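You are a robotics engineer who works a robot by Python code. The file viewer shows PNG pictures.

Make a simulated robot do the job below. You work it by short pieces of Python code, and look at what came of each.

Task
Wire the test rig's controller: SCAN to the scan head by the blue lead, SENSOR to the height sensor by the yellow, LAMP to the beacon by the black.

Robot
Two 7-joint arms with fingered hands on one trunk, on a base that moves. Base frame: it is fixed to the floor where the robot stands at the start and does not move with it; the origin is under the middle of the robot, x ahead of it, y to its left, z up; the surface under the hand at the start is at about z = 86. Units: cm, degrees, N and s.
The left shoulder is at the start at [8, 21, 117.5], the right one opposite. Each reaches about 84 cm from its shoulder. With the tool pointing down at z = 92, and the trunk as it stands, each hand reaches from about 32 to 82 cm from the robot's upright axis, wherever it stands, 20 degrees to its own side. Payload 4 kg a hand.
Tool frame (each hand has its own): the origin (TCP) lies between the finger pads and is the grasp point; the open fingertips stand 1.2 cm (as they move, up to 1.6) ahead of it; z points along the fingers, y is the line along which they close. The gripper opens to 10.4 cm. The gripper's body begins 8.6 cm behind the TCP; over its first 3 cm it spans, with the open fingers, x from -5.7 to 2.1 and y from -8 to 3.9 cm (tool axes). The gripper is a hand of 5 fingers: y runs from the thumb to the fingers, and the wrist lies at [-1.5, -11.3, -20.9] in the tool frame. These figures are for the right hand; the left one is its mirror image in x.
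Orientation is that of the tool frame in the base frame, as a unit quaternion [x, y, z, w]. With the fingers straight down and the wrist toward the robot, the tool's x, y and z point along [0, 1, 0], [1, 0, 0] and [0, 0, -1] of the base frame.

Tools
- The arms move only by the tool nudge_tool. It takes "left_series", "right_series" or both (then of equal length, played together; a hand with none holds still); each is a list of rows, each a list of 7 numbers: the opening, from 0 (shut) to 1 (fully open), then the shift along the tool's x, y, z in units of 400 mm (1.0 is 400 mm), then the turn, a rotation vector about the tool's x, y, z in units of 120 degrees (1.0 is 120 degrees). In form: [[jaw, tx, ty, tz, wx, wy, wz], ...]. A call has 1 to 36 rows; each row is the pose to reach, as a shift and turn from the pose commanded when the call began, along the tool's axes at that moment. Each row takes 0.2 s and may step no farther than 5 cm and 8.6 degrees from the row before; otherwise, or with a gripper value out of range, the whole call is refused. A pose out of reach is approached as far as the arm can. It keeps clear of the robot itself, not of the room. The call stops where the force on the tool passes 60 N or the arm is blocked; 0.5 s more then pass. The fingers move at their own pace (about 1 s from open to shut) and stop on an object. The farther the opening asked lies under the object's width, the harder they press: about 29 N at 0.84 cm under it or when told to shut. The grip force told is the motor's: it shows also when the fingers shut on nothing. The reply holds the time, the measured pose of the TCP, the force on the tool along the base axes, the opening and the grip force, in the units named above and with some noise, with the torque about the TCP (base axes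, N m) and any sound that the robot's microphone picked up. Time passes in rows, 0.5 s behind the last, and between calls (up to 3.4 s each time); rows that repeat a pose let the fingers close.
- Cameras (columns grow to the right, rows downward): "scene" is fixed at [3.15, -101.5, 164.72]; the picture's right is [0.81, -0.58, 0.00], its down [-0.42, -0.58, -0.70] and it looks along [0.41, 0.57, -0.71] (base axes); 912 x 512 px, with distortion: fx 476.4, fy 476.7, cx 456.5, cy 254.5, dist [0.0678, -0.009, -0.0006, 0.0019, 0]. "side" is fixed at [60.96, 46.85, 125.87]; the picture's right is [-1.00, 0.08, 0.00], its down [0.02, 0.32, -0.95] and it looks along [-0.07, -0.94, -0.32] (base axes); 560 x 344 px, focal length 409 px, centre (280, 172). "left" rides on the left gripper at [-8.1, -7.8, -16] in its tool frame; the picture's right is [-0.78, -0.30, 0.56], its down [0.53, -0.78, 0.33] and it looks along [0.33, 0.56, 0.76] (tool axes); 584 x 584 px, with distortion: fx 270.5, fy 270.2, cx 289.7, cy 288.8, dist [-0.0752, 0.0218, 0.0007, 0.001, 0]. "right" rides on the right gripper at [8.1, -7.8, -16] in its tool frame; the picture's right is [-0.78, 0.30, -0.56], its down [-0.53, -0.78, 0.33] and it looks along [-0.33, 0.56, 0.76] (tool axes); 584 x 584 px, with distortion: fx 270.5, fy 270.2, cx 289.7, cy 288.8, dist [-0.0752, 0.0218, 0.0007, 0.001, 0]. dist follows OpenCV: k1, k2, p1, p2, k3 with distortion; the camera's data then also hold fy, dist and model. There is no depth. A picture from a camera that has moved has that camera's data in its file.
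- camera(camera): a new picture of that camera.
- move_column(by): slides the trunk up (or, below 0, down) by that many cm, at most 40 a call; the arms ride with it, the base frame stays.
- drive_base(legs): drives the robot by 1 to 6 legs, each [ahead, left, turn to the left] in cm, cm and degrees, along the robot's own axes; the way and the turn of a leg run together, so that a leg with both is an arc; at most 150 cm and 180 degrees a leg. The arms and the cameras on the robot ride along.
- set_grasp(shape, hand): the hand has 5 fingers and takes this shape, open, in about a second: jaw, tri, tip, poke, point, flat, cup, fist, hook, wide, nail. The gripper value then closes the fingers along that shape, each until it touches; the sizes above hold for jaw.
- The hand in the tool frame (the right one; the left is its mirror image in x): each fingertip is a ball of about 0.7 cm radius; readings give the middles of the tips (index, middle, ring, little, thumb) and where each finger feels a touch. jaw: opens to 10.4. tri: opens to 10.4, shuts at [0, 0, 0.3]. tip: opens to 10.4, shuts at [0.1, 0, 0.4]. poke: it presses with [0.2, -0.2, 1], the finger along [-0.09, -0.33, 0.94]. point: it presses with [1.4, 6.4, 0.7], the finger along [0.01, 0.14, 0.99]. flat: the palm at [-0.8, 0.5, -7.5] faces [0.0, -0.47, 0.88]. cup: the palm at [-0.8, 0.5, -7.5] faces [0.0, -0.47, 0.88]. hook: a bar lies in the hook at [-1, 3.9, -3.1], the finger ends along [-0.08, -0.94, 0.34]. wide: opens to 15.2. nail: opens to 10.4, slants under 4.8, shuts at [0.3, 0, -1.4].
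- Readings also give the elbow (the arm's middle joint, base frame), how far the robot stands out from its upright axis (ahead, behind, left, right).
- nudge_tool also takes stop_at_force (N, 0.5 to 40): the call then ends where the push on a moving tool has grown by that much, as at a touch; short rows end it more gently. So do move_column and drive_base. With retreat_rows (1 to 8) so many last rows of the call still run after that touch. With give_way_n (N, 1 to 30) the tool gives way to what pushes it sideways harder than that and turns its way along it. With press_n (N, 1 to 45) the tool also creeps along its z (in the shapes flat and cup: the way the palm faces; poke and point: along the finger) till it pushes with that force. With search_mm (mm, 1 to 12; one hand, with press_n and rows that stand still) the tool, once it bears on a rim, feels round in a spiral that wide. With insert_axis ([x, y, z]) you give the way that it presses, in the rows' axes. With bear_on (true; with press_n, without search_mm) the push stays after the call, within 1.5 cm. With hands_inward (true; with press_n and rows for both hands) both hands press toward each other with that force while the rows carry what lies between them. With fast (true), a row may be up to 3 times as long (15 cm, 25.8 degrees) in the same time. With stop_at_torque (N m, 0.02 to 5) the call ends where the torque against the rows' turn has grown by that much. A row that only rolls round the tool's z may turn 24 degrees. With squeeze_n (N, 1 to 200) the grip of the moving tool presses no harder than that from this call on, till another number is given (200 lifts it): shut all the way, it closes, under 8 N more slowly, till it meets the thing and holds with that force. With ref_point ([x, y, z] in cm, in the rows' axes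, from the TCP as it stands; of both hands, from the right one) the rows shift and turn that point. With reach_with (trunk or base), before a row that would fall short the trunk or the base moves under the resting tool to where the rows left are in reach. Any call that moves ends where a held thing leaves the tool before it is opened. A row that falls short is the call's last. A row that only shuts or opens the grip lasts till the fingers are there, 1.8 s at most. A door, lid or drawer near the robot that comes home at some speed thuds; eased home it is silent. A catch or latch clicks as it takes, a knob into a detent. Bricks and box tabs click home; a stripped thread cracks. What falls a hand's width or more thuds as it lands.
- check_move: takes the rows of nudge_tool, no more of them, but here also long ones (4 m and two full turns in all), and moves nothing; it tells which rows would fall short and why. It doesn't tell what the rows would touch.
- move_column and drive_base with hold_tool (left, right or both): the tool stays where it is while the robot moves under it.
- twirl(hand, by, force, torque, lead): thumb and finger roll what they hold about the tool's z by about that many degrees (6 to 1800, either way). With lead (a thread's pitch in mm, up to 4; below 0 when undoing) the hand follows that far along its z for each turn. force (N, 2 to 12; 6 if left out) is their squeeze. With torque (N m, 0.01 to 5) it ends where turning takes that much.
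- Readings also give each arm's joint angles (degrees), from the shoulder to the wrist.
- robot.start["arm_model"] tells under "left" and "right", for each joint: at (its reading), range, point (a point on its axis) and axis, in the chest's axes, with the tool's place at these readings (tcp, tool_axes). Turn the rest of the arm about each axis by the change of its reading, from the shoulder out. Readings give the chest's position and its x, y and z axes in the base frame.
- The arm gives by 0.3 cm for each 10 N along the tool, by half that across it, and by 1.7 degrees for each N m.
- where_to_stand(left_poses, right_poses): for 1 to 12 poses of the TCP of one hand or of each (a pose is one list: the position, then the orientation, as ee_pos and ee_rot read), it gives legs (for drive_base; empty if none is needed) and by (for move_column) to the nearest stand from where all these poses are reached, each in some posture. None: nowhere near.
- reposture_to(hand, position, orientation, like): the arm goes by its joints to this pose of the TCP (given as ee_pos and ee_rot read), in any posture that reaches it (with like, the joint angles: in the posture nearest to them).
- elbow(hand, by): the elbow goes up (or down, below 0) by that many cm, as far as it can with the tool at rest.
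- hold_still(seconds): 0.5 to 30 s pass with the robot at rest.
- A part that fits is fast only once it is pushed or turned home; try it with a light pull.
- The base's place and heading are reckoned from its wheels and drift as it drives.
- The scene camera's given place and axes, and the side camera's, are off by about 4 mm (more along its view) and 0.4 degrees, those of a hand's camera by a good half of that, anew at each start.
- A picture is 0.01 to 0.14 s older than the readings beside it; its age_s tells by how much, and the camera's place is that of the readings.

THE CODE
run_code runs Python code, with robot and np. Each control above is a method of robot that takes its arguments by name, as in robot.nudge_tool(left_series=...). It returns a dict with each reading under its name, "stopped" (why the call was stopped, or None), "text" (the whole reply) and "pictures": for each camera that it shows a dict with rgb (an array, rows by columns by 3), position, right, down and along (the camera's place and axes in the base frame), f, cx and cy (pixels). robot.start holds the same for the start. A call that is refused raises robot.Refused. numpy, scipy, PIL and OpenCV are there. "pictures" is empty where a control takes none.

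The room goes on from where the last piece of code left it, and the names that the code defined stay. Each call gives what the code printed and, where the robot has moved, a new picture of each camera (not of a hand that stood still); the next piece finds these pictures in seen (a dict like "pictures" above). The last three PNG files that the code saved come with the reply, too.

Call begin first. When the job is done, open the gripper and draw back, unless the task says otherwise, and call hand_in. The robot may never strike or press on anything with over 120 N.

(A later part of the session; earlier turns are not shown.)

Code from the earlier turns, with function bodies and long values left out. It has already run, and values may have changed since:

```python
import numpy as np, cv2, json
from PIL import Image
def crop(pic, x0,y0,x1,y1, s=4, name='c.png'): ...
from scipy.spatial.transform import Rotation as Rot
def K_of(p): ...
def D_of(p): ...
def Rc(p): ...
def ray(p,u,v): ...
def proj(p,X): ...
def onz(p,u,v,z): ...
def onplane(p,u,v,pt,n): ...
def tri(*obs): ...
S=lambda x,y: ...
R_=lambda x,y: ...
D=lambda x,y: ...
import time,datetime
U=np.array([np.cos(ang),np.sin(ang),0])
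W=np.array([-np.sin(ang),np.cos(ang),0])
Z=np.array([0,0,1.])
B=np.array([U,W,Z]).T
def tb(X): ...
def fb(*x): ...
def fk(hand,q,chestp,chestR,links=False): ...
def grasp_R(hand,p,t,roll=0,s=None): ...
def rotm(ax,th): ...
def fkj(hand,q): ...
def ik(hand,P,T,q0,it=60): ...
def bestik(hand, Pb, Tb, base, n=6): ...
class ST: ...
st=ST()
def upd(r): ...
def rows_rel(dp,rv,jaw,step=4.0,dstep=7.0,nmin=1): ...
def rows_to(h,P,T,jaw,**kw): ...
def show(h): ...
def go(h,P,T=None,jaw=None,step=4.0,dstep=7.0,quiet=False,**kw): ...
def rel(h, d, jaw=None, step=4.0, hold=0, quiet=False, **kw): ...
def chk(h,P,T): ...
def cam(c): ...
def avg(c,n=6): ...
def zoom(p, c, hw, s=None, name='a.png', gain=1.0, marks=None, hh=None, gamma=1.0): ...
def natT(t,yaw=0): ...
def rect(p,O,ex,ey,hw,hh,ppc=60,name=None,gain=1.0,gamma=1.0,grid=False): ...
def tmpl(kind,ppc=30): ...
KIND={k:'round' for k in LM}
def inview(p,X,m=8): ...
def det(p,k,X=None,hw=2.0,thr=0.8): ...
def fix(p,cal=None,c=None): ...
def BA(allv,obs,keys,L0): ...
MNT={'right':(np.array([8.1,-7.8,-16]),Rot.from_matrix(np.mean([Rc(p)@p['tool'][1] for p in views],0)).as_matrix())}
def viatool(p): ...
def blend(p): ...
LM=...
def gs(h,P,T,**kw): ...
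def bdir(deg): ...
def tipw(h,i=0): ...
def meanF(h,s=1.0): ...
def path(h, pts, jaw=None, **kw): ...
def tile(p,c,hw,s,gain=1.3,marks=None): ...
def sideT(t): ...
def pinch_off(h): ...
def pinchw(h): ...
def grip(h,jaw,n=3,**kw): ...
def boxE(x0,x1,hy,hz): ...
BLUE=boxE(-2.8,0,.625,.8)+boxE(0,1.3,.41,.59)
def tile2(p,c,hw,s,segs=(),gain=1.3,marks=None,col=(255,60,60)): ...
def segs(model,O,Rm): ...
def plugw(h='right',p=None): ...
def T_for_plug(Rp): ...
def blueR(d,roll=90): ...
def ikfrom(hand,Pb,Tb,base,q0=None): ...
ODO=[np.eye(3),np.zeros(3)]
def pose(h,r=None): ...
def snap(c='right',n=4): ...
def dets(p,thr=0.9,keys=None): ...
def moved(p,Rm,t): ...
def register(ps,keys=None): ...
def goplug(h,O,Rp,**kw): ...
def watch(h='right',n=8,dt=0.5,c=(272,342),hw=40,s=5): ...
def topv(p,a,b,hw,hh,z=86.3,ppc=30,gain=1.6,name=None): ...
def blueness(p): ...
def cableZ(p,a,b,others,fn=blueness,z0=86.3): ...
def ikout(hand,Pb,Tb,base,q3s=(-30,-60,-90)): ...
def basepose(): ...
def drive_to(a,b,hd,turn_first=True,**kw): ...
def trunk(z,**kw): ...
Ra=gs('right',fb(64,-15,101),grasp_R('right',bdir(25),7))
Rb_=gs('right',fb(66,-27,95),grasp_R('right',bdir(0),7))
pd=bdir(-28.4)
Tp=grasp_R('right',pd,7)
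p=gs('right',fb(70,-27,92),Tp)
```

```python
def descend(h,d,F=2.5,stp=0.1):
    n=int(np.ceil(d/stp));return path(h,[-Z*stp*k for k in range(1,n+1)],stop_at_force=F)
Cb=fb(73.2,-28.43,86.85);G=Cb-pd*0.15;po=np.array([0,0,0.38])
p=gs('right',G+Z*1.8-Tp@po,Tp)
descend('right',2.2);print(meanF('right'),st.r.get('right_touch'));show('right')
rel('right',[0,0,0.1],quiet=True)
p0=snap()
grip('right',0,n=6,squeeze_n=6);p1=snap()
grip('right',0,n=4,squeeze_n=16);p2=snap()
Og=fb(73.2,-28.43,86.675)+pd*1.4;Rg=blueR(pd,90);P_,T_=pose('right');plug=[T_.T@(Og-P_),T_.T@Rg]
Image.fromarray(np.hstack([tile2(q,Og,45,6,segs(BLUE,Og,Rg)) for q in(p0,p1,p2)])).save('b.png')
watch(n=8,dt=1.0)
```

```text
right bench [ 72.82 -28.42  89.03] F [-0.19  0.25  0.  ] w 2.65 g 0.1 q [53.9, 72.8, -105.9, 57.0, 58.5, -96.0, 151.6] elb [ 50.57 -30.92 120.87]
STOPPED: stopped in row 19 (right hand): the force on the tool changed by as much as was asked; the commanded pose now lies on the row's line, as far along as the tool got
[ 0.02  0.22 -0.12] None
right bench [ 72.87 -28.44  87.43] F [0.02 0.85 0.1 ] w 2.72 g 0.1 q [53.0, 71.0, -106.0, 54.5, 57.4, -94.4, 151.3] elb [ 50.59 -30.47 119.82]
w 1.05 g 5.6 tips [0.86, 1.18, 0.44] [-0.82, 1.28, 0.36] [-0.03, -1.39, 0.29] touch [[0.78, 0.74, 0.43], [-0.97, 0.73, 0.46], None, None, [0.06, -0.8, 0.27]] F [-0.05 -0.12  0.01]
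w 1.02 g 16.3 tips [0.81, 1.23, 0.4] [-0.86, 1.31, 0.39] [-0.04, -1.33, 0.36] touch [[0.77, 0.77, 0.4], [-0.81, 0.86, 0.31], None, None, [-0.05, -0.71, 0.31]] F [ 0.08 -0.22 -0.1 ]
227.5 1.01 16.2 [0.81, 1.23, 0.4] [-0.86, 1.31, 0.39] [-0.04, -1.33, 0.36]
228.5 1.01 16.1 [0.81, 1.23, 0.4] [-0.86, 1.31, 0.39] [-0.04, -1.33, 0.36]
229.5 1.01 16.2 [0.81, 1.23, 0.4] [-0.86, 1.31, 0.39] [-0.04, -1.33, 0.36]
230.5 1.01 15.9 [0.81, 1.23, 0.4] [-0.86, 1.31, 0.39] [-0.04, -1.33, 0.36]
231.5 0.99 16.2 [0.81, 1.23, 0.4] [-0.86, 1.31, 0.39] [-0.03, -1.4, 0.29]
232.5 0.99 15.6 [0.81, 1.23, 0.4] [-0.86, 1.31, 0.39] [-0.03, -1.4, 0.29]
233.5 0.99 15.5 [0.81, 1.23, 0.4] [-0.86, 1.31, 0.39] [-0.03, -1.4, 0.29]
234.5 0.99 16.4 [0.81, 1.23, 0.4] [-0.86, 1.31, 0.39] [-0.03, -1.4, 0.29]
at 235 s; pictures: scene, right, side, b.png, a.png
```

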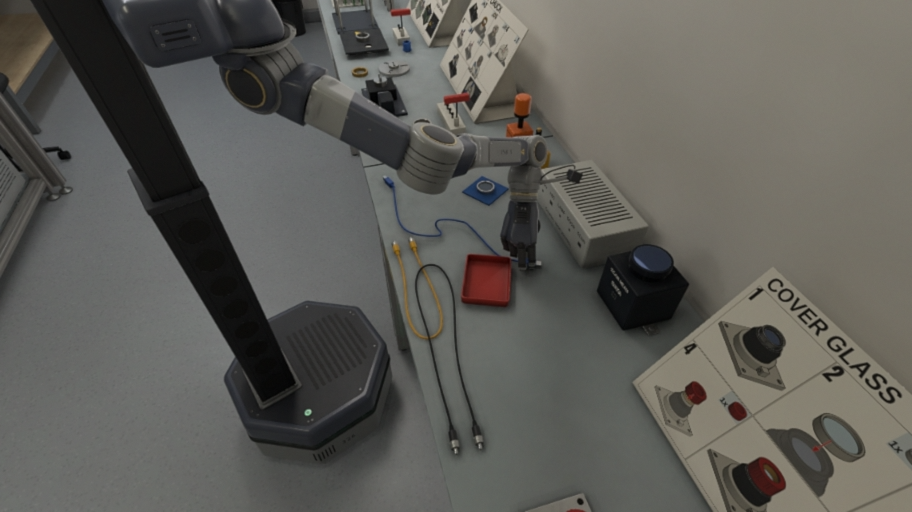

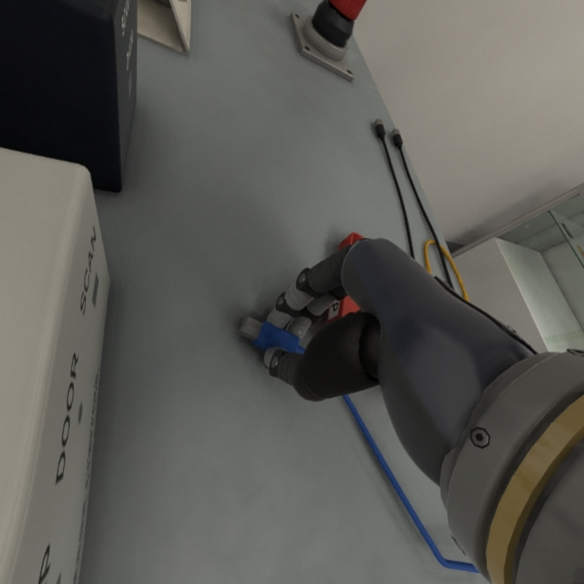

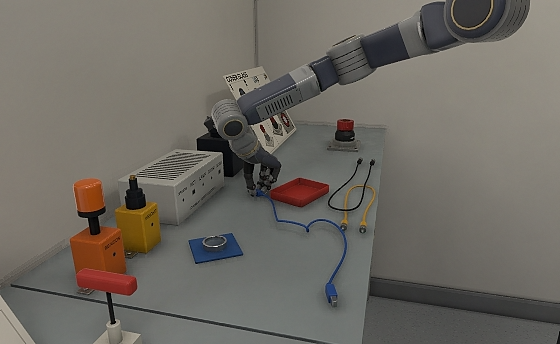

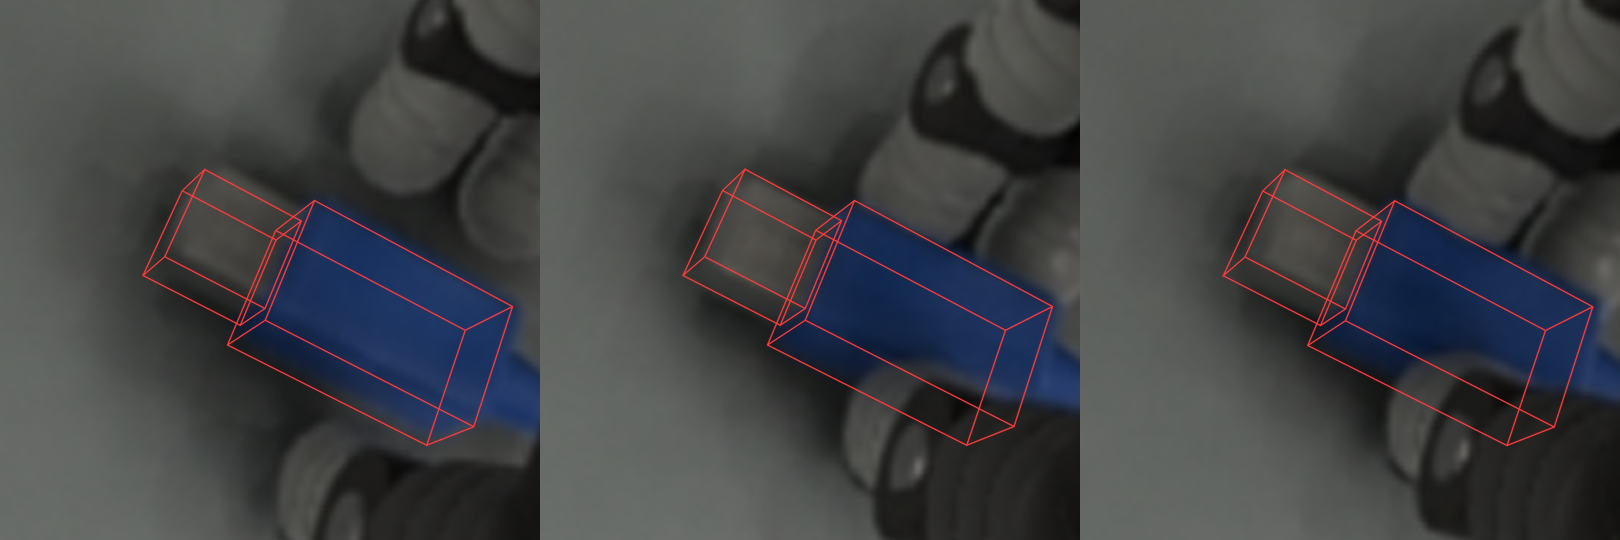

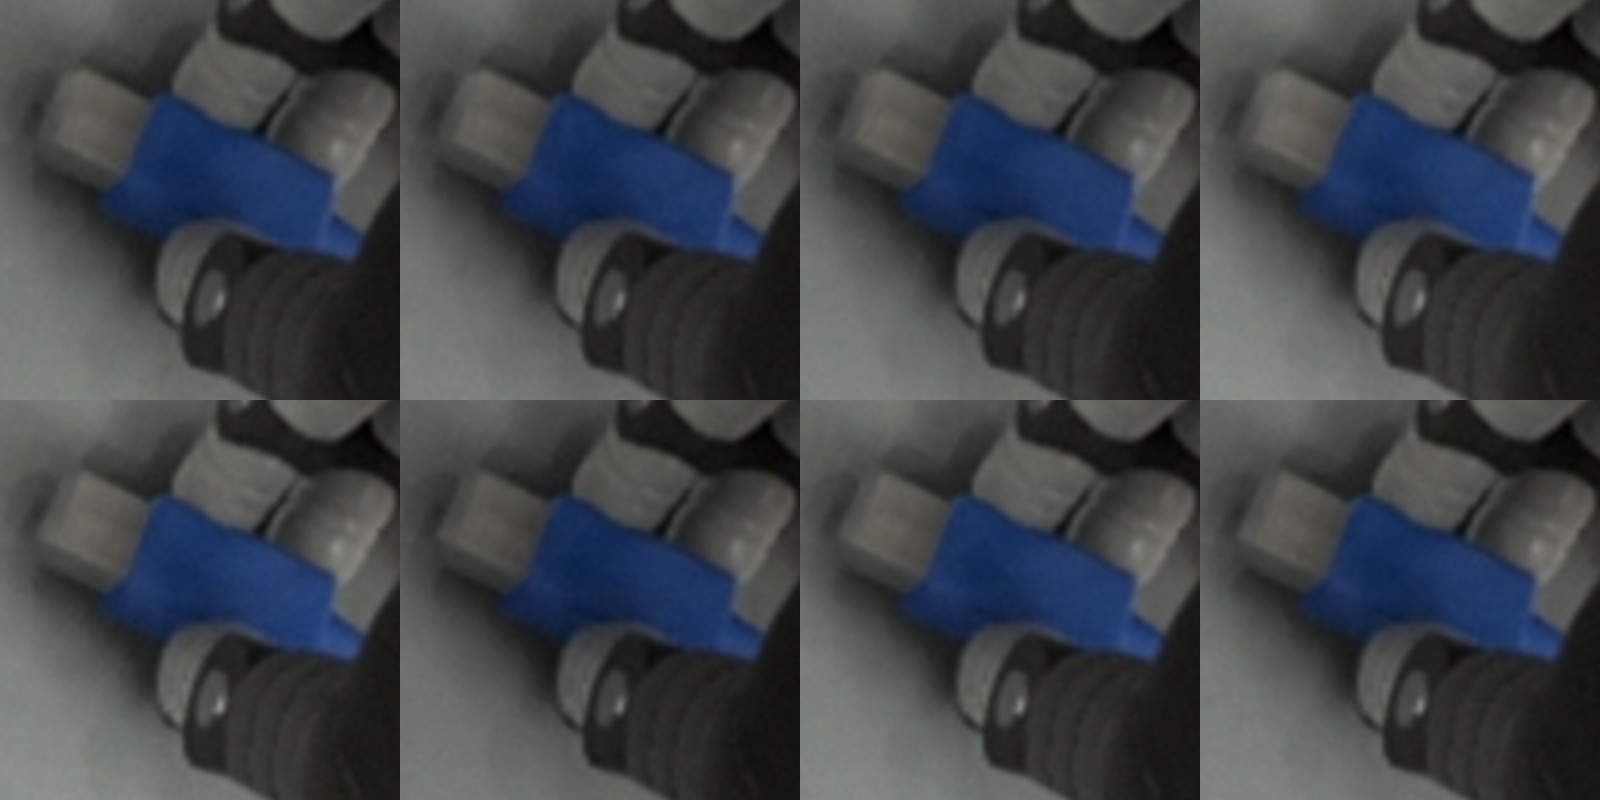

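```python
grip('right',0.22,n=4)
grip('right',0.22,n=6,press_n=3);show('right')
grip('right',0,n=8,press_n=3,squeeze_n=6);show('right')
grip('right',0,n=4,squeeze_n=16);p2=snap();show('right')
P_,T_=pose('right');plug=[T_.T@(Og-P_),T_.T@Rg];print(plug)
rel('right',[0,0,1.5],step=0.3);print(meanF('right',3));p3=snap();print(st.r['right_fingertips'],st.r['right_touch'])
Image.fromarray(np.hstack([tile2(p2,Og,45,8,segs(BLUE,Og,Rg),gain=1.8),tile2(p3,plugw()[0],45,8,segs(BLUE,*plugw()),gain=1.8)])).save('b.png')
```

```text
w 2.13 g 0.0 tips [0.81, 1.91, 0.41] [-0.92, 1.79, 0.34] [0.01, -2.01, 0.29] touch None F [ 0.09 -0.07 -0.17]
w 2.13 g 0.1 tips [0.81, 1.91, 0.41] [-0.92, 1.79, 0.34] [0.01, -2.01, 0.29] touch [None, [-1.27, 1.7, 1.19], None, None, None] F [ 0.15 -0.16  2.09]
right bench [ 72.87 -28.45  87.27] F [0.05 0.76 3.2 ] w 2.13 g 0.1 q [52.9, 70.8, -106.0, 54.2, 57.3, -94.3, 151.2] elb [ 50.77 -30.43 120.03]
w 1.15 g 5.2 tips [0.91, 1.19, 0.39] [-0.77, 1.3, 0.35] [-0.05, -1.43, 0.25] touch [[0.97, 0.67, 0.42], [-1.09, 1.03, 0.8], None, None, [0.02, -0.75, 0.39]] F [-0.82 -0.45  3.04]
right bench [ 72.88 -28.42  87.25] F [-0.84 -0.62  3.2 ] w 1.15 g 5.2 q [52.7, 70.8, -105.9, 54.0, 57.3, -94.4, 151.1] elb [ 50.6  -30.02 119.66]
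w 1.03 g 15.7 tips [0.84, 1.2, 0.43] [-0.82, 1.18, 0.32] [0.02, -1.36, 0.33] touch [[0.82, 0.83, 0.39], [-0.86, 0.82, 0.34], None, None, [0.14, -0.82, 0.39]] F [-0.09 -0.65  2.31]
right bench [ 72.93 -28.46  87.3 ] F [-0.26  0.12  1.4 ] w 1.03 g 15.7 q [53.0, 70.8, -105.9, 54.3, 57.2, -94.2, 151.2] elb [ 50.58 -30.49 120.01]
[array([ 1.53, -0.16,  0.82]), array([[ 0.99,  0.12,  0.  ],
       [-0.  , -0.  ,  1.  ],
       [ 0.12, -0.99, -0.  ]])]
right bench [ 72.88 -28.45  88.73] F [-0.36  0.4  -0.2 ] w 1.01 g 16.5 q [54.2, 72.1, -105.1, 56.9, 57.4, -96.2, 151.4] elb [ 50.36 -31.5  120.24]
[ 0.16  0.06 -0.05]
[[0.88, 1.23, 0.48], [-0.91, 1.34, 0.3], [-2.49, -0.35, -6.6], [-3.65, -0.63, -7.12], [0.02, -1.36, 0.33]] [[0.86, 0.68, 0.4], [-0.89, 0.76, 0.24], None, None, [0.11, -0.86, 0.33]]
at 245 s; pictures: scene, right, side, b.png
```

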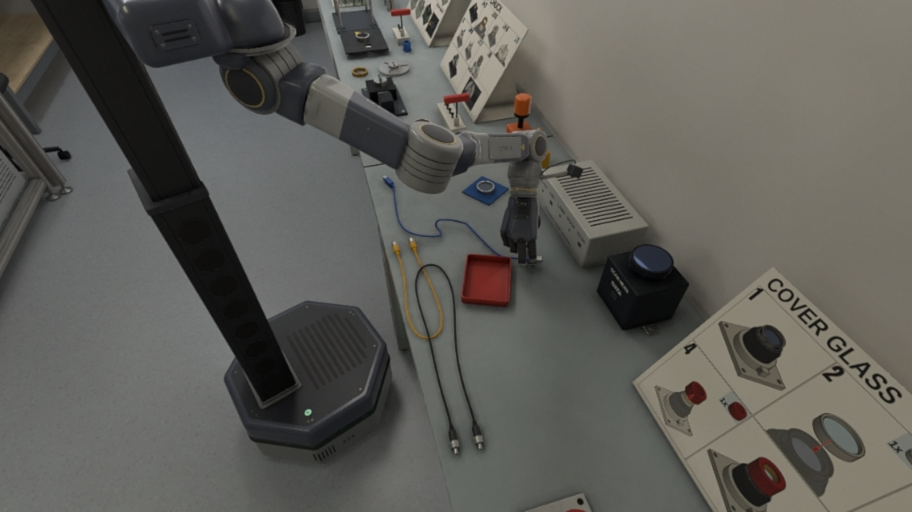

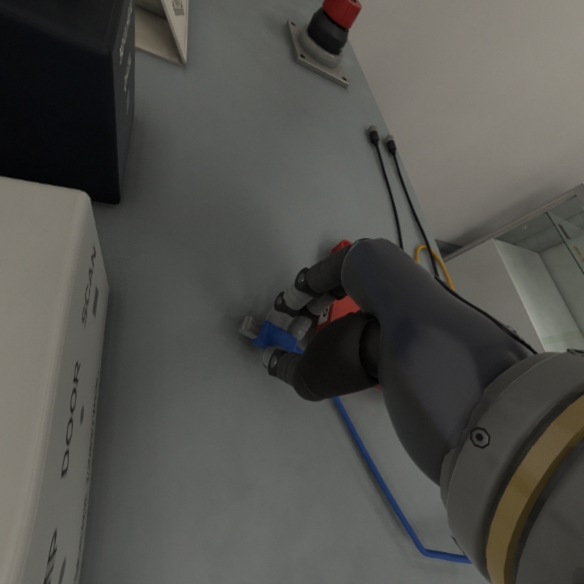

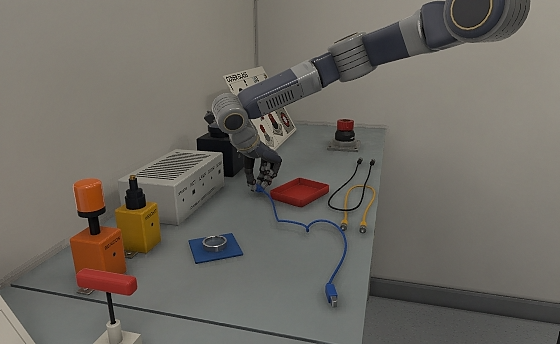

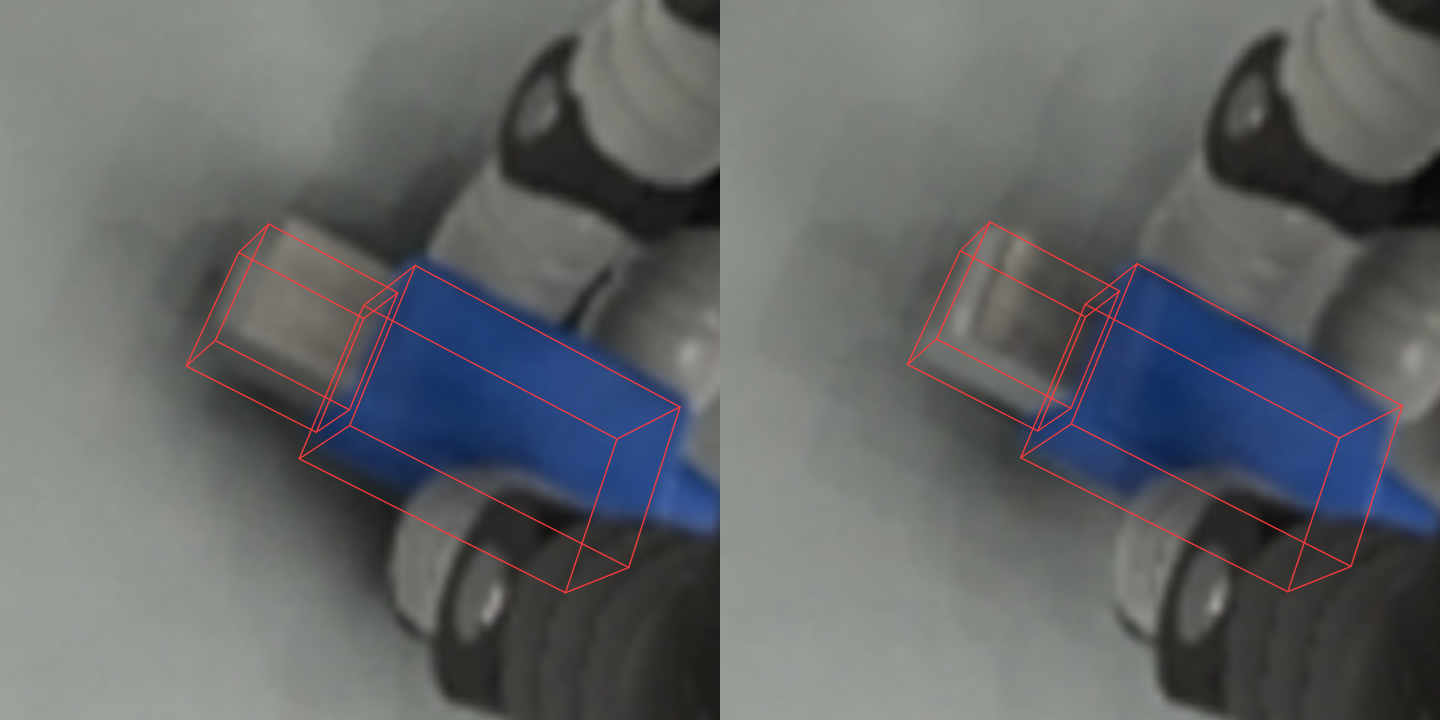

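```python
Rb=blueR(U,90)
goplug('right',fb(76,-29,92),Rb,step=1,dstep=3);print(meanF('right',1),st.r['right_fingertips'],st.r['right_touch'])
def look3(cams=('right','side','scene'),model=BLUE,h='right',name='a.png',extra=(),gain=1.8,n=6,hwc=3.2):
    O,Rm=plugw(h);ps=[snap(c,n) for c in cams];ims=[]
    for p in ps:
        d=np.linalg.norm(p['position']-O);hw=int(hwc*p['f']/d);s=int(np.ceil(260/hw));im=tile2(p,O-Rm[:,0]*0.5,hw,s,list(segs(model,O,Rm))+list(extra),gain=gain);im0=tile2(p,O-Rm[:,0]*0.5,hw,s,(),gain=gain)
        ims.append(np.vstack([cv2.resize(im0,(520,520)),cv2.resize(im,(520,520),interpolation=cv2.INTER_AREA)]))
    Image.fromarray(np.hstack(ims)).save(name);return ps
ps=look3()
```

```text
right bench [ 74.42 -29.19  92.51] F [0.18 0.7  0.3 ] w 0.96 g 15.9 q [63.3, 79.3, -109.8, 74.0, 50.9, -86.5, 134.0] elb [ 47.97 -35.13 124.24]
   err 0.13 cm 0.3 deg
[-0.06  0.15 -0.46] [[0.78, 1.21, 0.46], [-0.77, 1.32, 0.32], [-2.49, -0.35, -6.6], [-3.65, -0.63, -7.12], [0.02, -1.29, 0.3]] [[0.83, 0.66, 0.42], [-0.79, 0.81, 0.41], None, None, [0.0, -0.78, 0.27]]
at 249 s; pictures: scene, right, side, a.png
```

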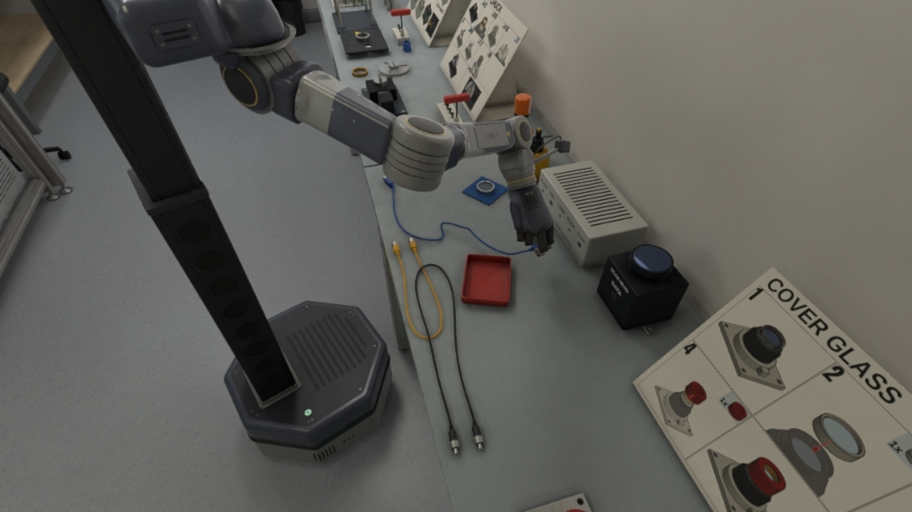

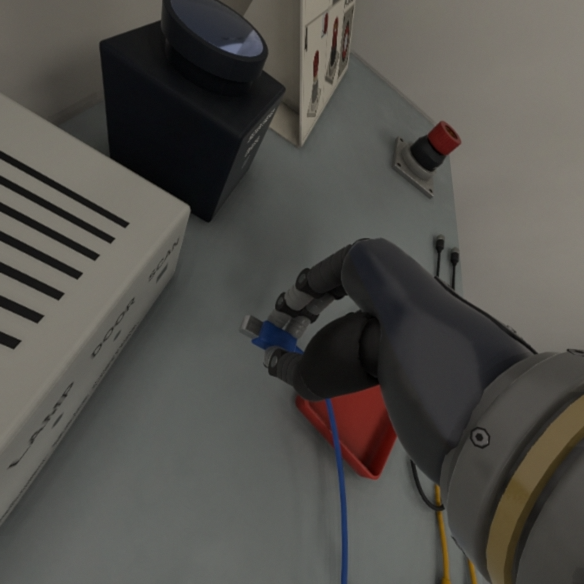

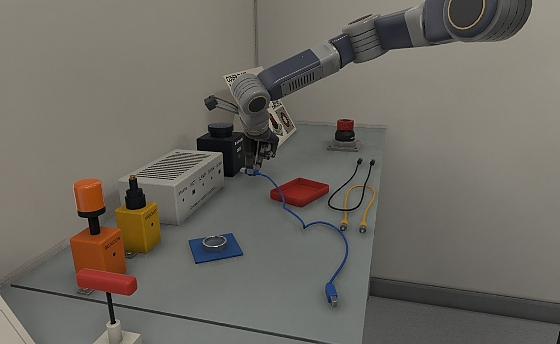

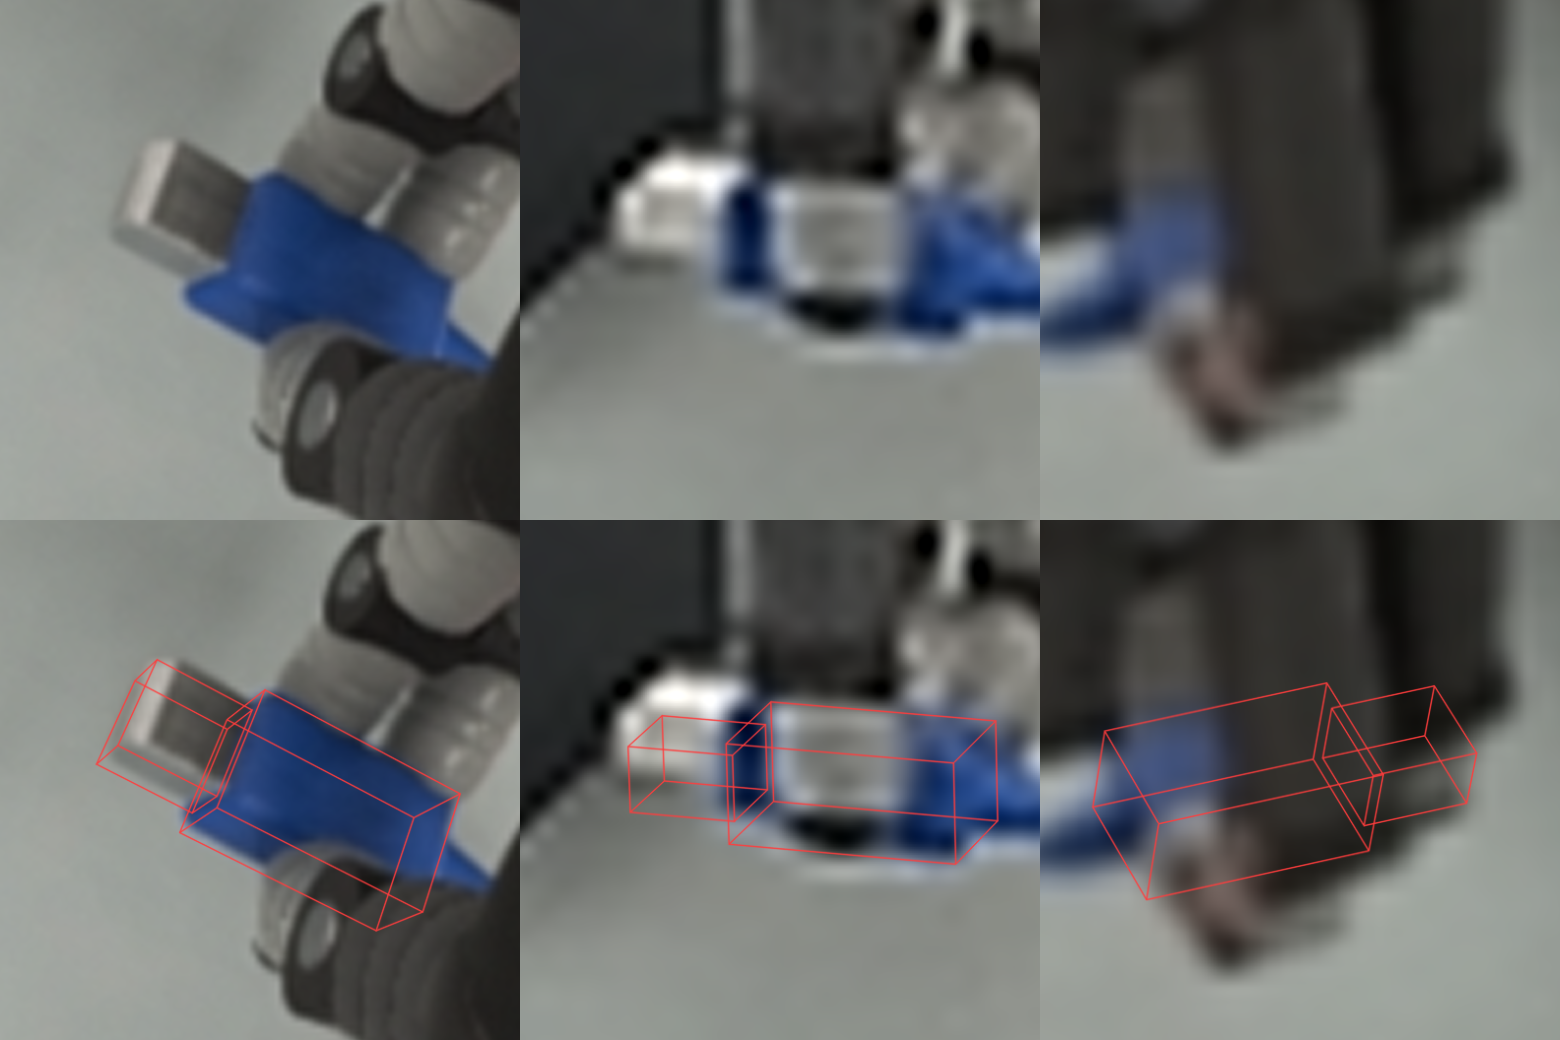

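```python
zr=zoom(ps[0],(272,338),36,s=14,name='a.png',gain=2.2);zs=zoom(ps[1],plugw()[0],14,s=34,name='b.png',gain=1.3)
```

```text
a.png origin 236 302 scale 14
b.png origin 232 158 scale 34
at 249 s; pictures: a.png, b.png
```

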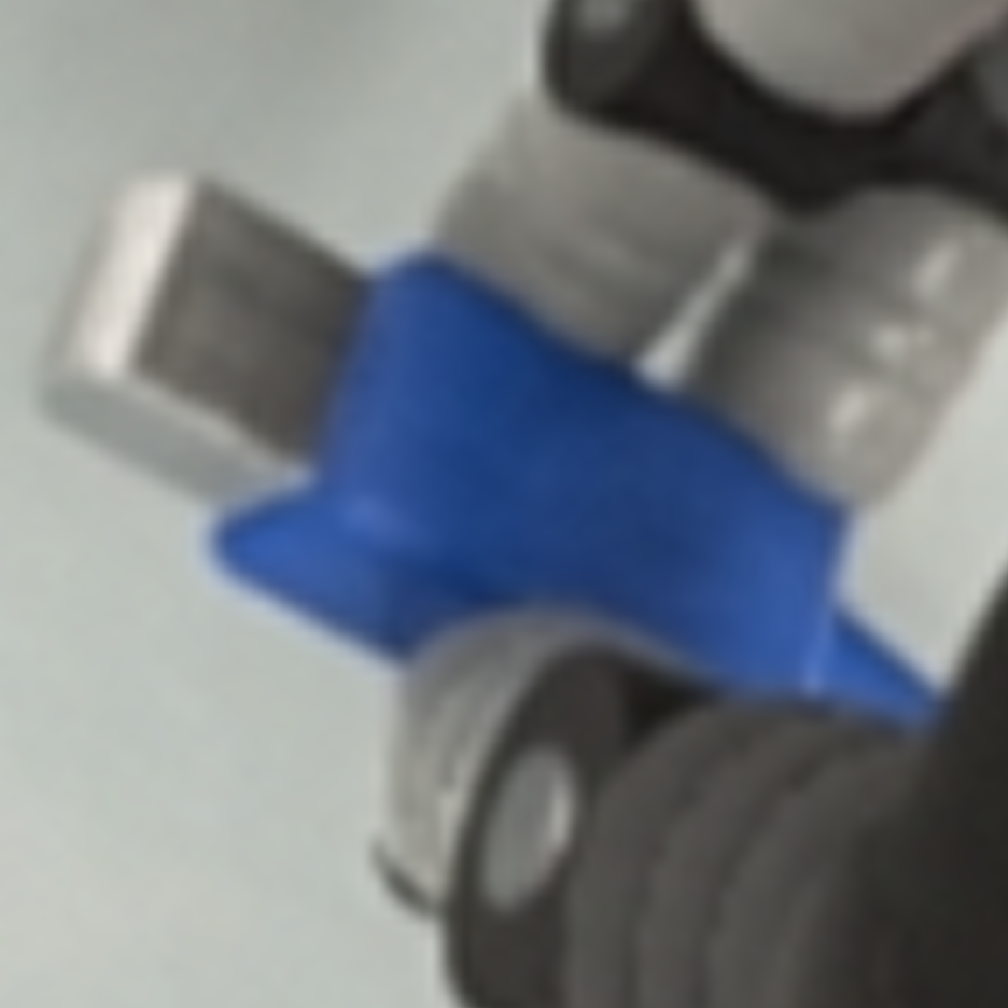

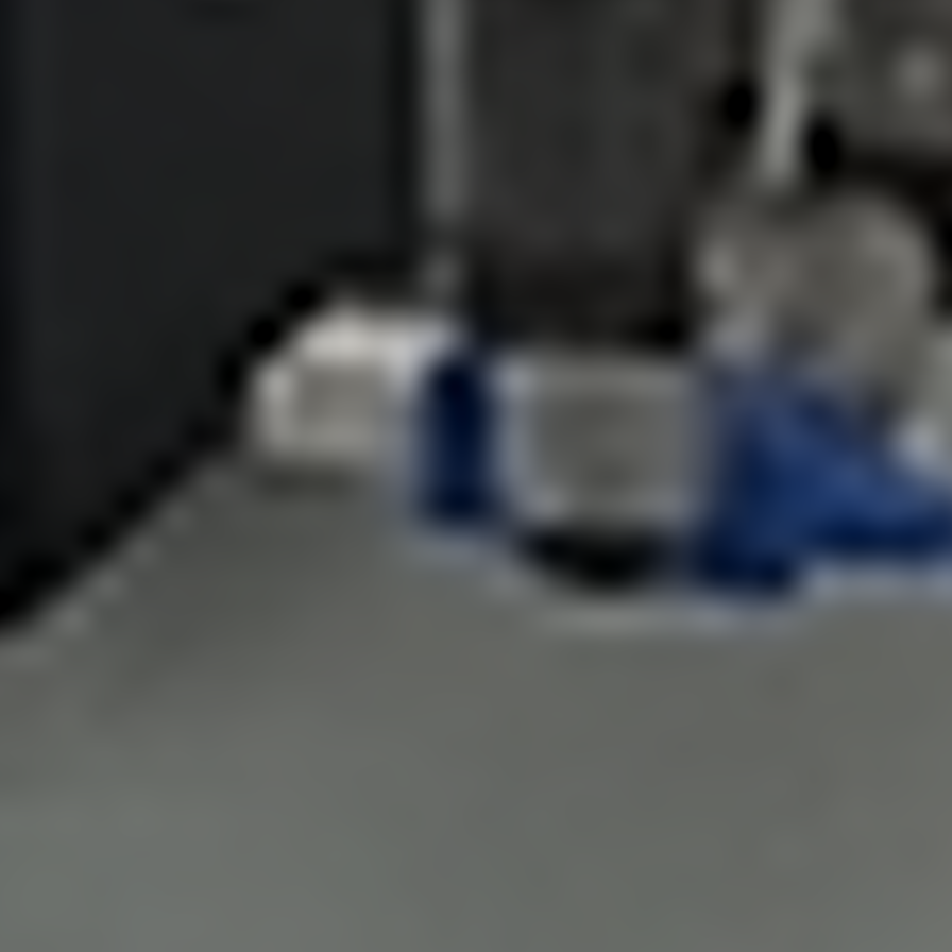

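```python
HS=np.array([[0,0,0,1.7],[-1,2.3,-3.5,2.6],[-3.5,1.5,-5.5,2.6],[0,-2.8,-3.3,1.5],[0,-3.8,-7,2.2],[-1.7,0.3,-9,4.1],[-1.5,-4,-12,4.2],[-1.5,-7,-15.3,4.5],[-1.5,-11.3,-20.9,5.8],[8.4,-8.3,-16.7,2.6],[4.5,-8.8,-17.8,1.8]])
BOX=dict(table=(42.6,100,-130,160,82,86.05),ctl=(83.8,97.5,-32.9,-7,86,96),head=(83.8,94.5,-50.2,-39.7,86,97),lens=(85.5,93,-48.7,-41.3,97,100),hs=(83.8,89.8,-.4,5.4,86,94.2),hs2=(85,88.6,.7,4.3,94,100.6),bc=(83.8,89.8,11,17,86,94.2),bc2=(84.6,89,11.8,16.2,94,103.7),
 wall=(98.5,110,-200,200,0,250),tray=(55,69.6,-38.6,-22.8,86,88.2),pad=(66,78.5,-6.5,6.2,86,87.7),post1=(80,99,-105,-61,86,95),post1b=(85,99,-105,-61,95,113),post2=(72,99,29,75,86,113),thandle=(63,72,24,46,86,101),left_items=(46,64,25,80,86,96),fixture=(47,62,-103,-86,86,97))
BX=np.array(list(BOX.values()));BN=list(BOX)
def arm_spheres(h,Pb,Tb,elb=None,sh=None):
    S=HS.copy()
    if h=='left': S[:,0]*=-1
    C=Pb+S[:,:3]@Tb.T;R=list(S[:,3]);C=list(C)
    if elb is not None:
        w=C[8]
        for f in(.25,.5,.75): C.append(w+(elb-w)*f);R.append(4.8)
        C.append(elb);R.append(7.0)
        if sh is not None:
            for f in(.33,.66): C.append(elb+(sh-elb)*f);R.append(5.5)
    return np.array(C),np.array(R)
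def env_clear(C,R):
    d=np.maximum(np.maximum(BX[None,:,0::2]-C[:,None,:],C[:,None,:]-BX[None,:,1::2]),0);d=np.linalg.norm(d,axis=2)-R[:,None];i,j=np.unravel_index(d.argmin(),d.shape);return d.min(),(int(i),BN[j])
def base4(): return (*basepose(),st.r['chest position'][2])
def shoulder(h,base):
    return np.array([base[0],base[1],base[3]])+rotm(Z,np.radians(base[2]))@np.array([7.7,21 if h=='left' else -21,0])
def cur_spheres(h):
    P,T=pose(h);return arm_spheres(h,tb(P),B.T@T,tb(ODO[0]@np.array(st.r[h+'_elbow'])+ODO[1]),shoulder(h,base4()))
def find_view(h,target,other,base=None,dirs=None,n=40000,dmin=11,dmax=36,clear=3.0,look=None,seed=0,top=4,cone=35,pw=0.15):
    # target in bench axes; other=(C,R) spheres of the other arm; dirs: wished direction from target to camera
    rs=np.random.RandomState(seed);base=base or base4();sh=shoulder(h,base);m=MNT[h];cands=[];target=np.array(target,float)
    dirs=np.array(dirs,float);dirs/=np.linalg.norm(dirs);P0_,T0_=pose(h)
    for k in range(n):
        v=dirs+rs.randn(3)*np.radians(cone)/1.5;v/=np.linalg.norm(v)
        if v@dirs<np.cos(np.radians(cone)): continue
        d=rs.uniform(dmin,dmax);c=target+v*d
        u,w=rs.uniform(-0.85,0.85,2)
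        uu=u if h=='left' else -u
        if not(w<-0.42 or uu>0.3): continue
        dc=np.array([u,w,1]);dc/=np.linalg.norm(dc)
        R0=Rot.align_vectors([-v],[dc])[0].as_matrix() if False else None
        ax=np.cross(dc,-v);R0=rotm(ax/np.linalg.norm(ax),np.arccos(dc@-v));Rcw=rotm(-v,rs.uniform(0,2*np.pi))@R0
        T=Rcw@m[1];P=c-T@m[0];wr=P+T@(HS[8,:3]*[-1 if h=='left' else 1,1,1]);dw=np.linalg.norm(wr-sh)
        if dw>57.5 or dw<28: continue
        C,R=arm_spheres(h,P,T)
        if env_clear(C,R)[0]<clear: continue
        if (np.linalg.norm(C[:,None]-other[0][None],axis=2)-R[:,None]-other[1][None]).min()<clear: continue
        t=np.clip((other[0]-target)@v,0,d);los=np.linalg.norm(target+t[:,None]*v-other[0],axis=1)-other[1]
        if (los[4:]<0.3).any(): continue
        cands.append((d+pw*np.degrees(np.arccos(v@dirs))+3*np.hypot(u,w)+0.03*np.degrees(Rot.from_matrix(T.T@B.T@T0_).magnitude()),d,P,T,c))
    cands.sort(key=lambda x:x[0]);out=[]
    for s,d,P,T,c in cands[:150]:
        q,e,mg,elb=ikfrom(h,P,T,base)
        if e>0.1 or mg<12: continue
        C,R=arm_spheres(h,P,T,elb,sh);c1=env_clear(C,R)[0];c2=(np.linalg.norm(C[:,None]-other[0][None],axis=2)-R[:,None]-other[1][None]).min()
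        if min(c1,c2)<clear: continue
        out.append((B@P,B@T));print('d %.1f cam'%d,c.round(),'tcp',P.round(),'z',T[:,2],'q',q,'clear %.1f %.1f'%(c1,c2))
        if len(out)>=top: break
    return out
t0=time.time()
Ti=T_for_plug(Rb);Pi=LM['SCAN']-U*1.5-Ti@plug[0]
o=ikfrom('right',tb(Pi),B.T@Ti,base4());print(o)
oth=arm_spheres('right',tb(Pi),B.T@Ti,o[3],shoulder('right',base4()))
vs=find_view('left',[83,-30,91],oth,dirs=[-0.6,1,0.35],dmax=45);print(time.time()-t0)
```

```text
(array([ 54.,  71., -95.,  51.,  41., -84., 119.]), np.float64(0.0), 31, array([ 50., -30., 120.]))
d 30.7 cam [ 64.  -8. 102.] tcp [ 63. -28. 101.] z [ 0.45 -0.85  0.29] q [-49.  56. -44.  28. 108. -25. 118.] clear 6.9 6.9
d 32.2 cam [ 65.  -6. 102.] tcp [ 66. -25. 103.] z [ 0.6  -0.78  0.16] q [-42.  61. -59.  29. 115. -27. 144.] clear 9.8 4.7
d 32.6 cam [ 64.  -9. 107.] tcp [ 62. -26.  97.] z [ 0.13 -0.99  0.08] q [-43.  58. -68.  31.  97. -15. 102.] clear 3.4 9.1
d 32.8 cam [63. -5. 97.] tcp [ 64. -24.  98.] z [ 0.53 -0.77  0.35] q [-50.  48. -25.  28. 109. -24. 101.] clear 4.3 8.6
4.696114778518677
at 249 s; pictures: none, as the robot has not moved
```

```python
for O_,d_ in [((68,-12,97),0),((68,-12,97),25),((66,-8,99),40)]:
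    Tq=T_for_plug(blueR(bdir(d_),90));Pq=fb(*O_)-Tq@plug[0]
    o=ikfrom('right',tb(Pq),B.T@Tq,base4());print(O_,d_,o)
    oth=arm_spheres('right',tb(Pq),B.T@Tq,o[3],shoulder('right',base4()))
    vs=find_view('left',O_,oth,dirs=tb(bdir(d_+80))+Z*0.05,dmax=30,cone=25,top=3)
```

```text
(68, -12, 97) 0 (array([  46.,   86., -110.,   92.,   67., -103.,  162.]), np.float64(0.0), 10, array([ 54., -28., 128.]))
d 14.5 cam [67.  2. 98.] tcp [ 57. -14.  94.] z [ 0.05 -1.    0.04] q [-25.  53. -63.  37. 109. -60. 114.] clear 3.2 4.1
d 17.2 cam [ 70.   5. 100.] tcp [ 59. -11.  96.] z [-0.15 -0.98  0.15] q [-25.  56. -55.  27. 111. -70.  87.] clear 4.3 3.8
d 15.6 cam [ 67.   2. 103.] tcp [ 56. -12.  96.] z [-0.2  -0.98  0.09] q [-18.  53. -65.  45. 107. -61.  93.] clear 5.0 4.5
(68, -12, 97) 25 (array([  57.,   81., -108.,  104.,   47.,  -99.,  140.]), np.float64(0.0), 16, array([ 50., -32., 125.]))
d 12.3 cam [63. -1. 97.] tcp [ 61. -20.  94.] z [ 0.42 -0.91  0.02] q [-31.  54. -69.  40. 107. -35. 140.] clear 3.4 3.1
d 12.5 cam [ 66.  -0. 100.] tcp [ 56. -17.  99.] z [-0.2  -0.85  0.48] q [-36.  45. -31.  27. 115. -63.  57.] clear 4.0 4.0
d 12.7 cam [ 65.  -0. 101.] tcp [ 57. -18.  97.] z [-0.05 -0.96  0.29] q [-28.  45. -51.  41. 110. -49.  84.] clear 4.1 3.9
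(66, -8, 99) 40 (array([  56.,   84., -107.,  112.,   46.,  -96.,  133.]), np.float64(0.0), 19, array([ 51., -32., 127.]))
d 11.3 cam [ 59.   0. 101.] tcp [77. -2. 96.] z [ 0.61 -0.26 -0.75] q [-19.  50. -58.  41. -24.  -1.  55.] clear 5.1 5.0
d 11.3 cam [ 60.   1. 102.] tcp [79. -3. 96.] z [ 0.59 -0.2  -0.78] q [-21.  68. -97.  31.  17.   7.  42.] clear 4.4 5.1
d 11.2 cam [ 58.   0. 100.] tcp [ 77.  -5. 102.] z [ 0.8  -0.45 -0.41] q [-34.  44. -13.  33. -32.  32.  22.] clear 6.6 5.5
at 249 s; pictures: none, as the robot has not moved
```

```python
from scipy.spatial.transform import Slerp
def pathcheck(h,wps,other=None,base=None,verbose=True):
    base=base or base4();oth=other if other is not None else cur_spheres('left' if h=='right' else 'right');sh=shoulder(h,base)
    P,T=pose(h);q=np.array(st.r[h+'_joint angles']);res=[]
    for P1,T1 in wps:
        sl=Slerp([0,1],Rot.from_matrix([T,T1]));n=int(max(np.linalg.norm(P1-P)/3,np.degrees(Rot.from_matrix(T.T@T1).magnitude())/8))+1;w=[99,None,99,99,0]
        for k in range(1,n+1):
            Pb=tb(P+(P1-P)*k/n);Tb=B.T@sl(k/n).as_matrix();Rb_=rotm(Z,np.radians(base[2]));c=np.array([base[0],base[1],base[3]])
            q,e,m,ps=ik(h,Rb_.T@(Pb-c),Rb_.T@Tb,q,it=14);C,R=arm_spheres(h,Pb,Tb,Rb_@ps[3]+c,sh);c1,wh=env_clear(C,R)
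            c2=(np.linalg.norm(C[:,None]-oth[0][None],axis=2)-R[:,None]-oth[1][None]).min()
            if c1<w[0]: w[0]=c1;w[1]=wh
            w[2]=min(w[2],c2);w[3]=min(w[3],m);w[4]=max(w[4],e)
        if verbose: print('to',tb(P1).round(),'env %.1f'%w[0],w[1],'arm %.1f margin %.0f err %.2f'%tuple(w[2:]),'q',q.round())
        P,T=P1,T1;res.append(w)
    return res
o=ikfrom('right',tb(Pi),B.T@Ti,base4());oth=arm_spheres('right',tb(Pi),B.T@Ti,o[3],shoulder('right',base4()))
vs=find_view('left',[83,-30,91],oth,dirs=[-0.6,1,0.35],dmax=45,top=1)
Pv,Tv=vs[0]
wps=[(fb(48,14,112),natT(20,-30)),(fb(54,-8,105),Tv),(Pv,Tv)]
pathcheck('left',wps);
```

```text
d 30.7 cam [ 64.  -8. 102.] tcp [ 63. -28. 101.] z [ 0.45 -0.85  0.29] q [-49.  56. -44.  28. 108. -25. 118.] clear 6.9 6.9
to [ 48.  14. 112.] env 16.9 (0, 'left_items') arm 26.3 margin 5 err 0.00 q [ 40.  70. -85. 132.  41. -62.  43.]
to [ 54.  -8. 105.] env 10.4 (11, 'left_items') arm 13.2 margin 18 err 0.00 q [ -1.  23. -55.  90.  68. -48. 147.]
to [ 63. -28. 101.] env 6.9 (5, 'tray') arm 3.1 margin 24 err 0.00 q [-52.  54. -29.  28.  95. -28. 119.]
at 249 s; pictures: none, as the robot has not moved
```

```python
plug[1]=plug[1]@rotm(np.array([0,0,1.]),0)
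# first guess of the pitch seen in the side picture
O,Rm=plugw();c=O-Rm[:,0]*1.5;Rp=rotm(-W,np.radians(6));P_,T_=pose('right');plug=[T_.T@(c+Rp@(O-c)+Z*0.1-P_),T_.T@Rp@Rm];print(plug)
goplug('right',LM['SCAN']-U*2.6,Rb,step=1,dstep=3,stop_at_force=4)
go('left',*wps[0]);go('left',*wps[1]);
pathcheck('left',[(Pv+W*2,Tv)])
```

```text
[array([ 1.56, -0.16,  0.57]), array([[ 1.  ,  0.02,  0.  ],
       [-0.  , -0.  ,  1.  ],
       [ 0.02, -1.  , -0.  ]])]
right bench [ 79.62 -30.34  91.91] F [ 0.32  0.01 -0.1 ] w 0.97 g 16.0 q [51.7, 78.2, -107.2, 50.0, 56.8, -84.0, 119.1] elb [ 51.85 -30.48 123.55]
   err 0.37 cm 0.2 deg
left bench [ 47.78  14.06 111.91] F [-1.17  0.01  0.1 ] w 1.22 g 0.1 q [41.2, 67.1, -84.8, 134.4, 40.0, -64.5, 41.5] elb [ 25.6   51.49 117.41]
   err 0.24 cm 0.3 deg
left bench [ 53.94  -8.15 105.05] F [0.88 0.21 0.2 ] w 1.22 g 0.1 q [1.6, 22.3, -56.8, 92.0, 67.1, -47.6, 147.7] elb [ 22.82  31.61 100.7 ]
   err 0.17 cm 0.2 deg
to [ 63. -26. 101.] env 7.4 (5, 'tray') arm 9.3 margin 24 err 0.00 q [-47.  51. -34.  34.  93. -29. 124.]
at 261 s; pictures: scene, right, left, side
```

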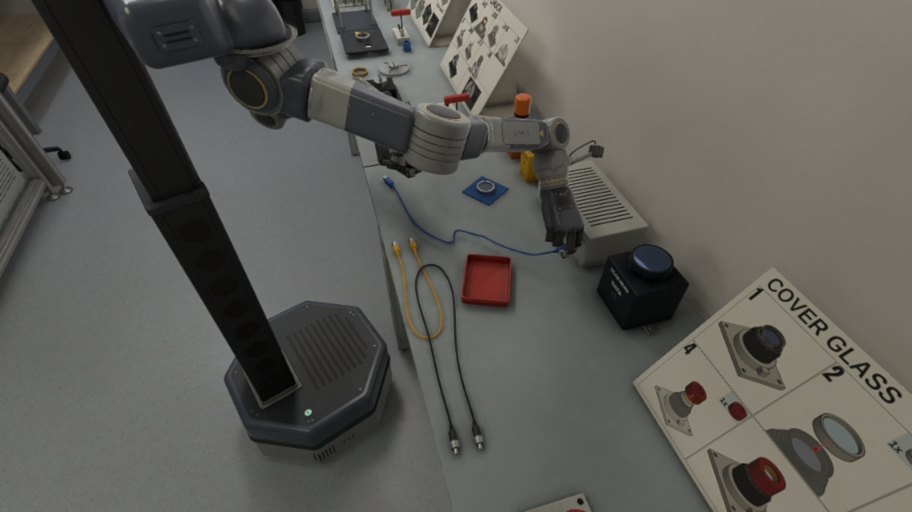

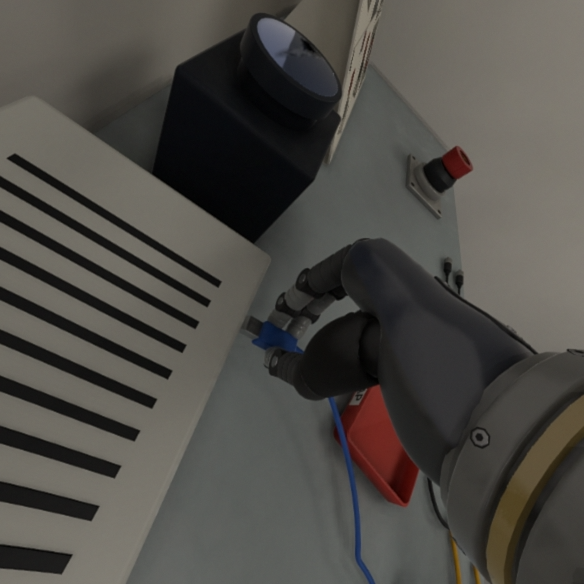

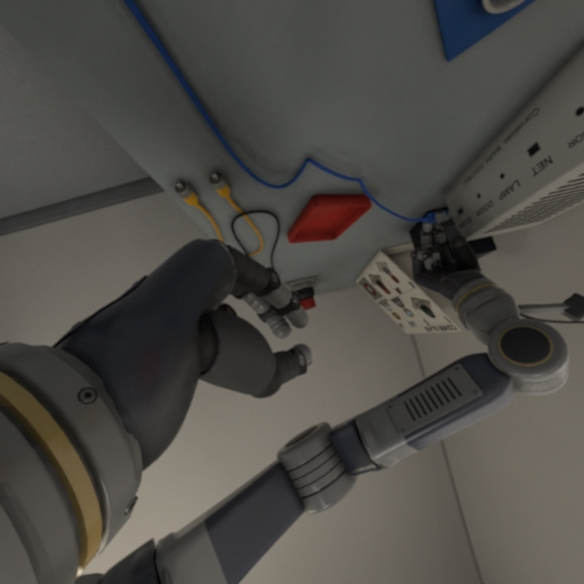

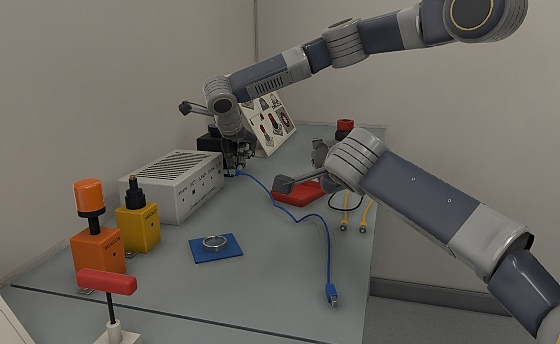

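```python
Lp=gs('left',Pv+W*1.5,Tv)
def sockseg(k):
    c=LM[k]
    if KIND[k]=='round': pts=[c+0.35*(W*np.cos(t)+Z*np.sin(t)) for t in np.linspace(0,2*np.pi,17)]
    else: pts=[c+W*x*.665+Z*y*.475 for x,y in[(1,1),(1,-1),(-1,-1),(-1,1),(1,1)]]
    return list(zip(pts[:-1],pts[1:]))
ps=look3(('right','left','side'),extra=sockseg('SCAN'),hwc=3.6)
for k,uv in dets(ps[1]).items(): print(k,uv-proj(ps[1],LM[k]))
zl=zoom(ps[1],plugw()[0]+U*0.5,36,s=14,name='b.png',gain=2.2)
```

```text
left bench [ 63.18 -26.63 101.49] F [-0.33  0.63 -0.2 ] w 1.22 g 0.0 q [-45.0, 51.7, -41.0, 35.8, 97.6, -26.4, 124.9] elb [ 34.76  17.88 109.55]
DOOR [-0.92 -1.16]
SCAN [-0.92 -0.93]
b.png origin 431 147 scale 14
at 264 s; pictures: scene, left, side, a.png, b.png
```

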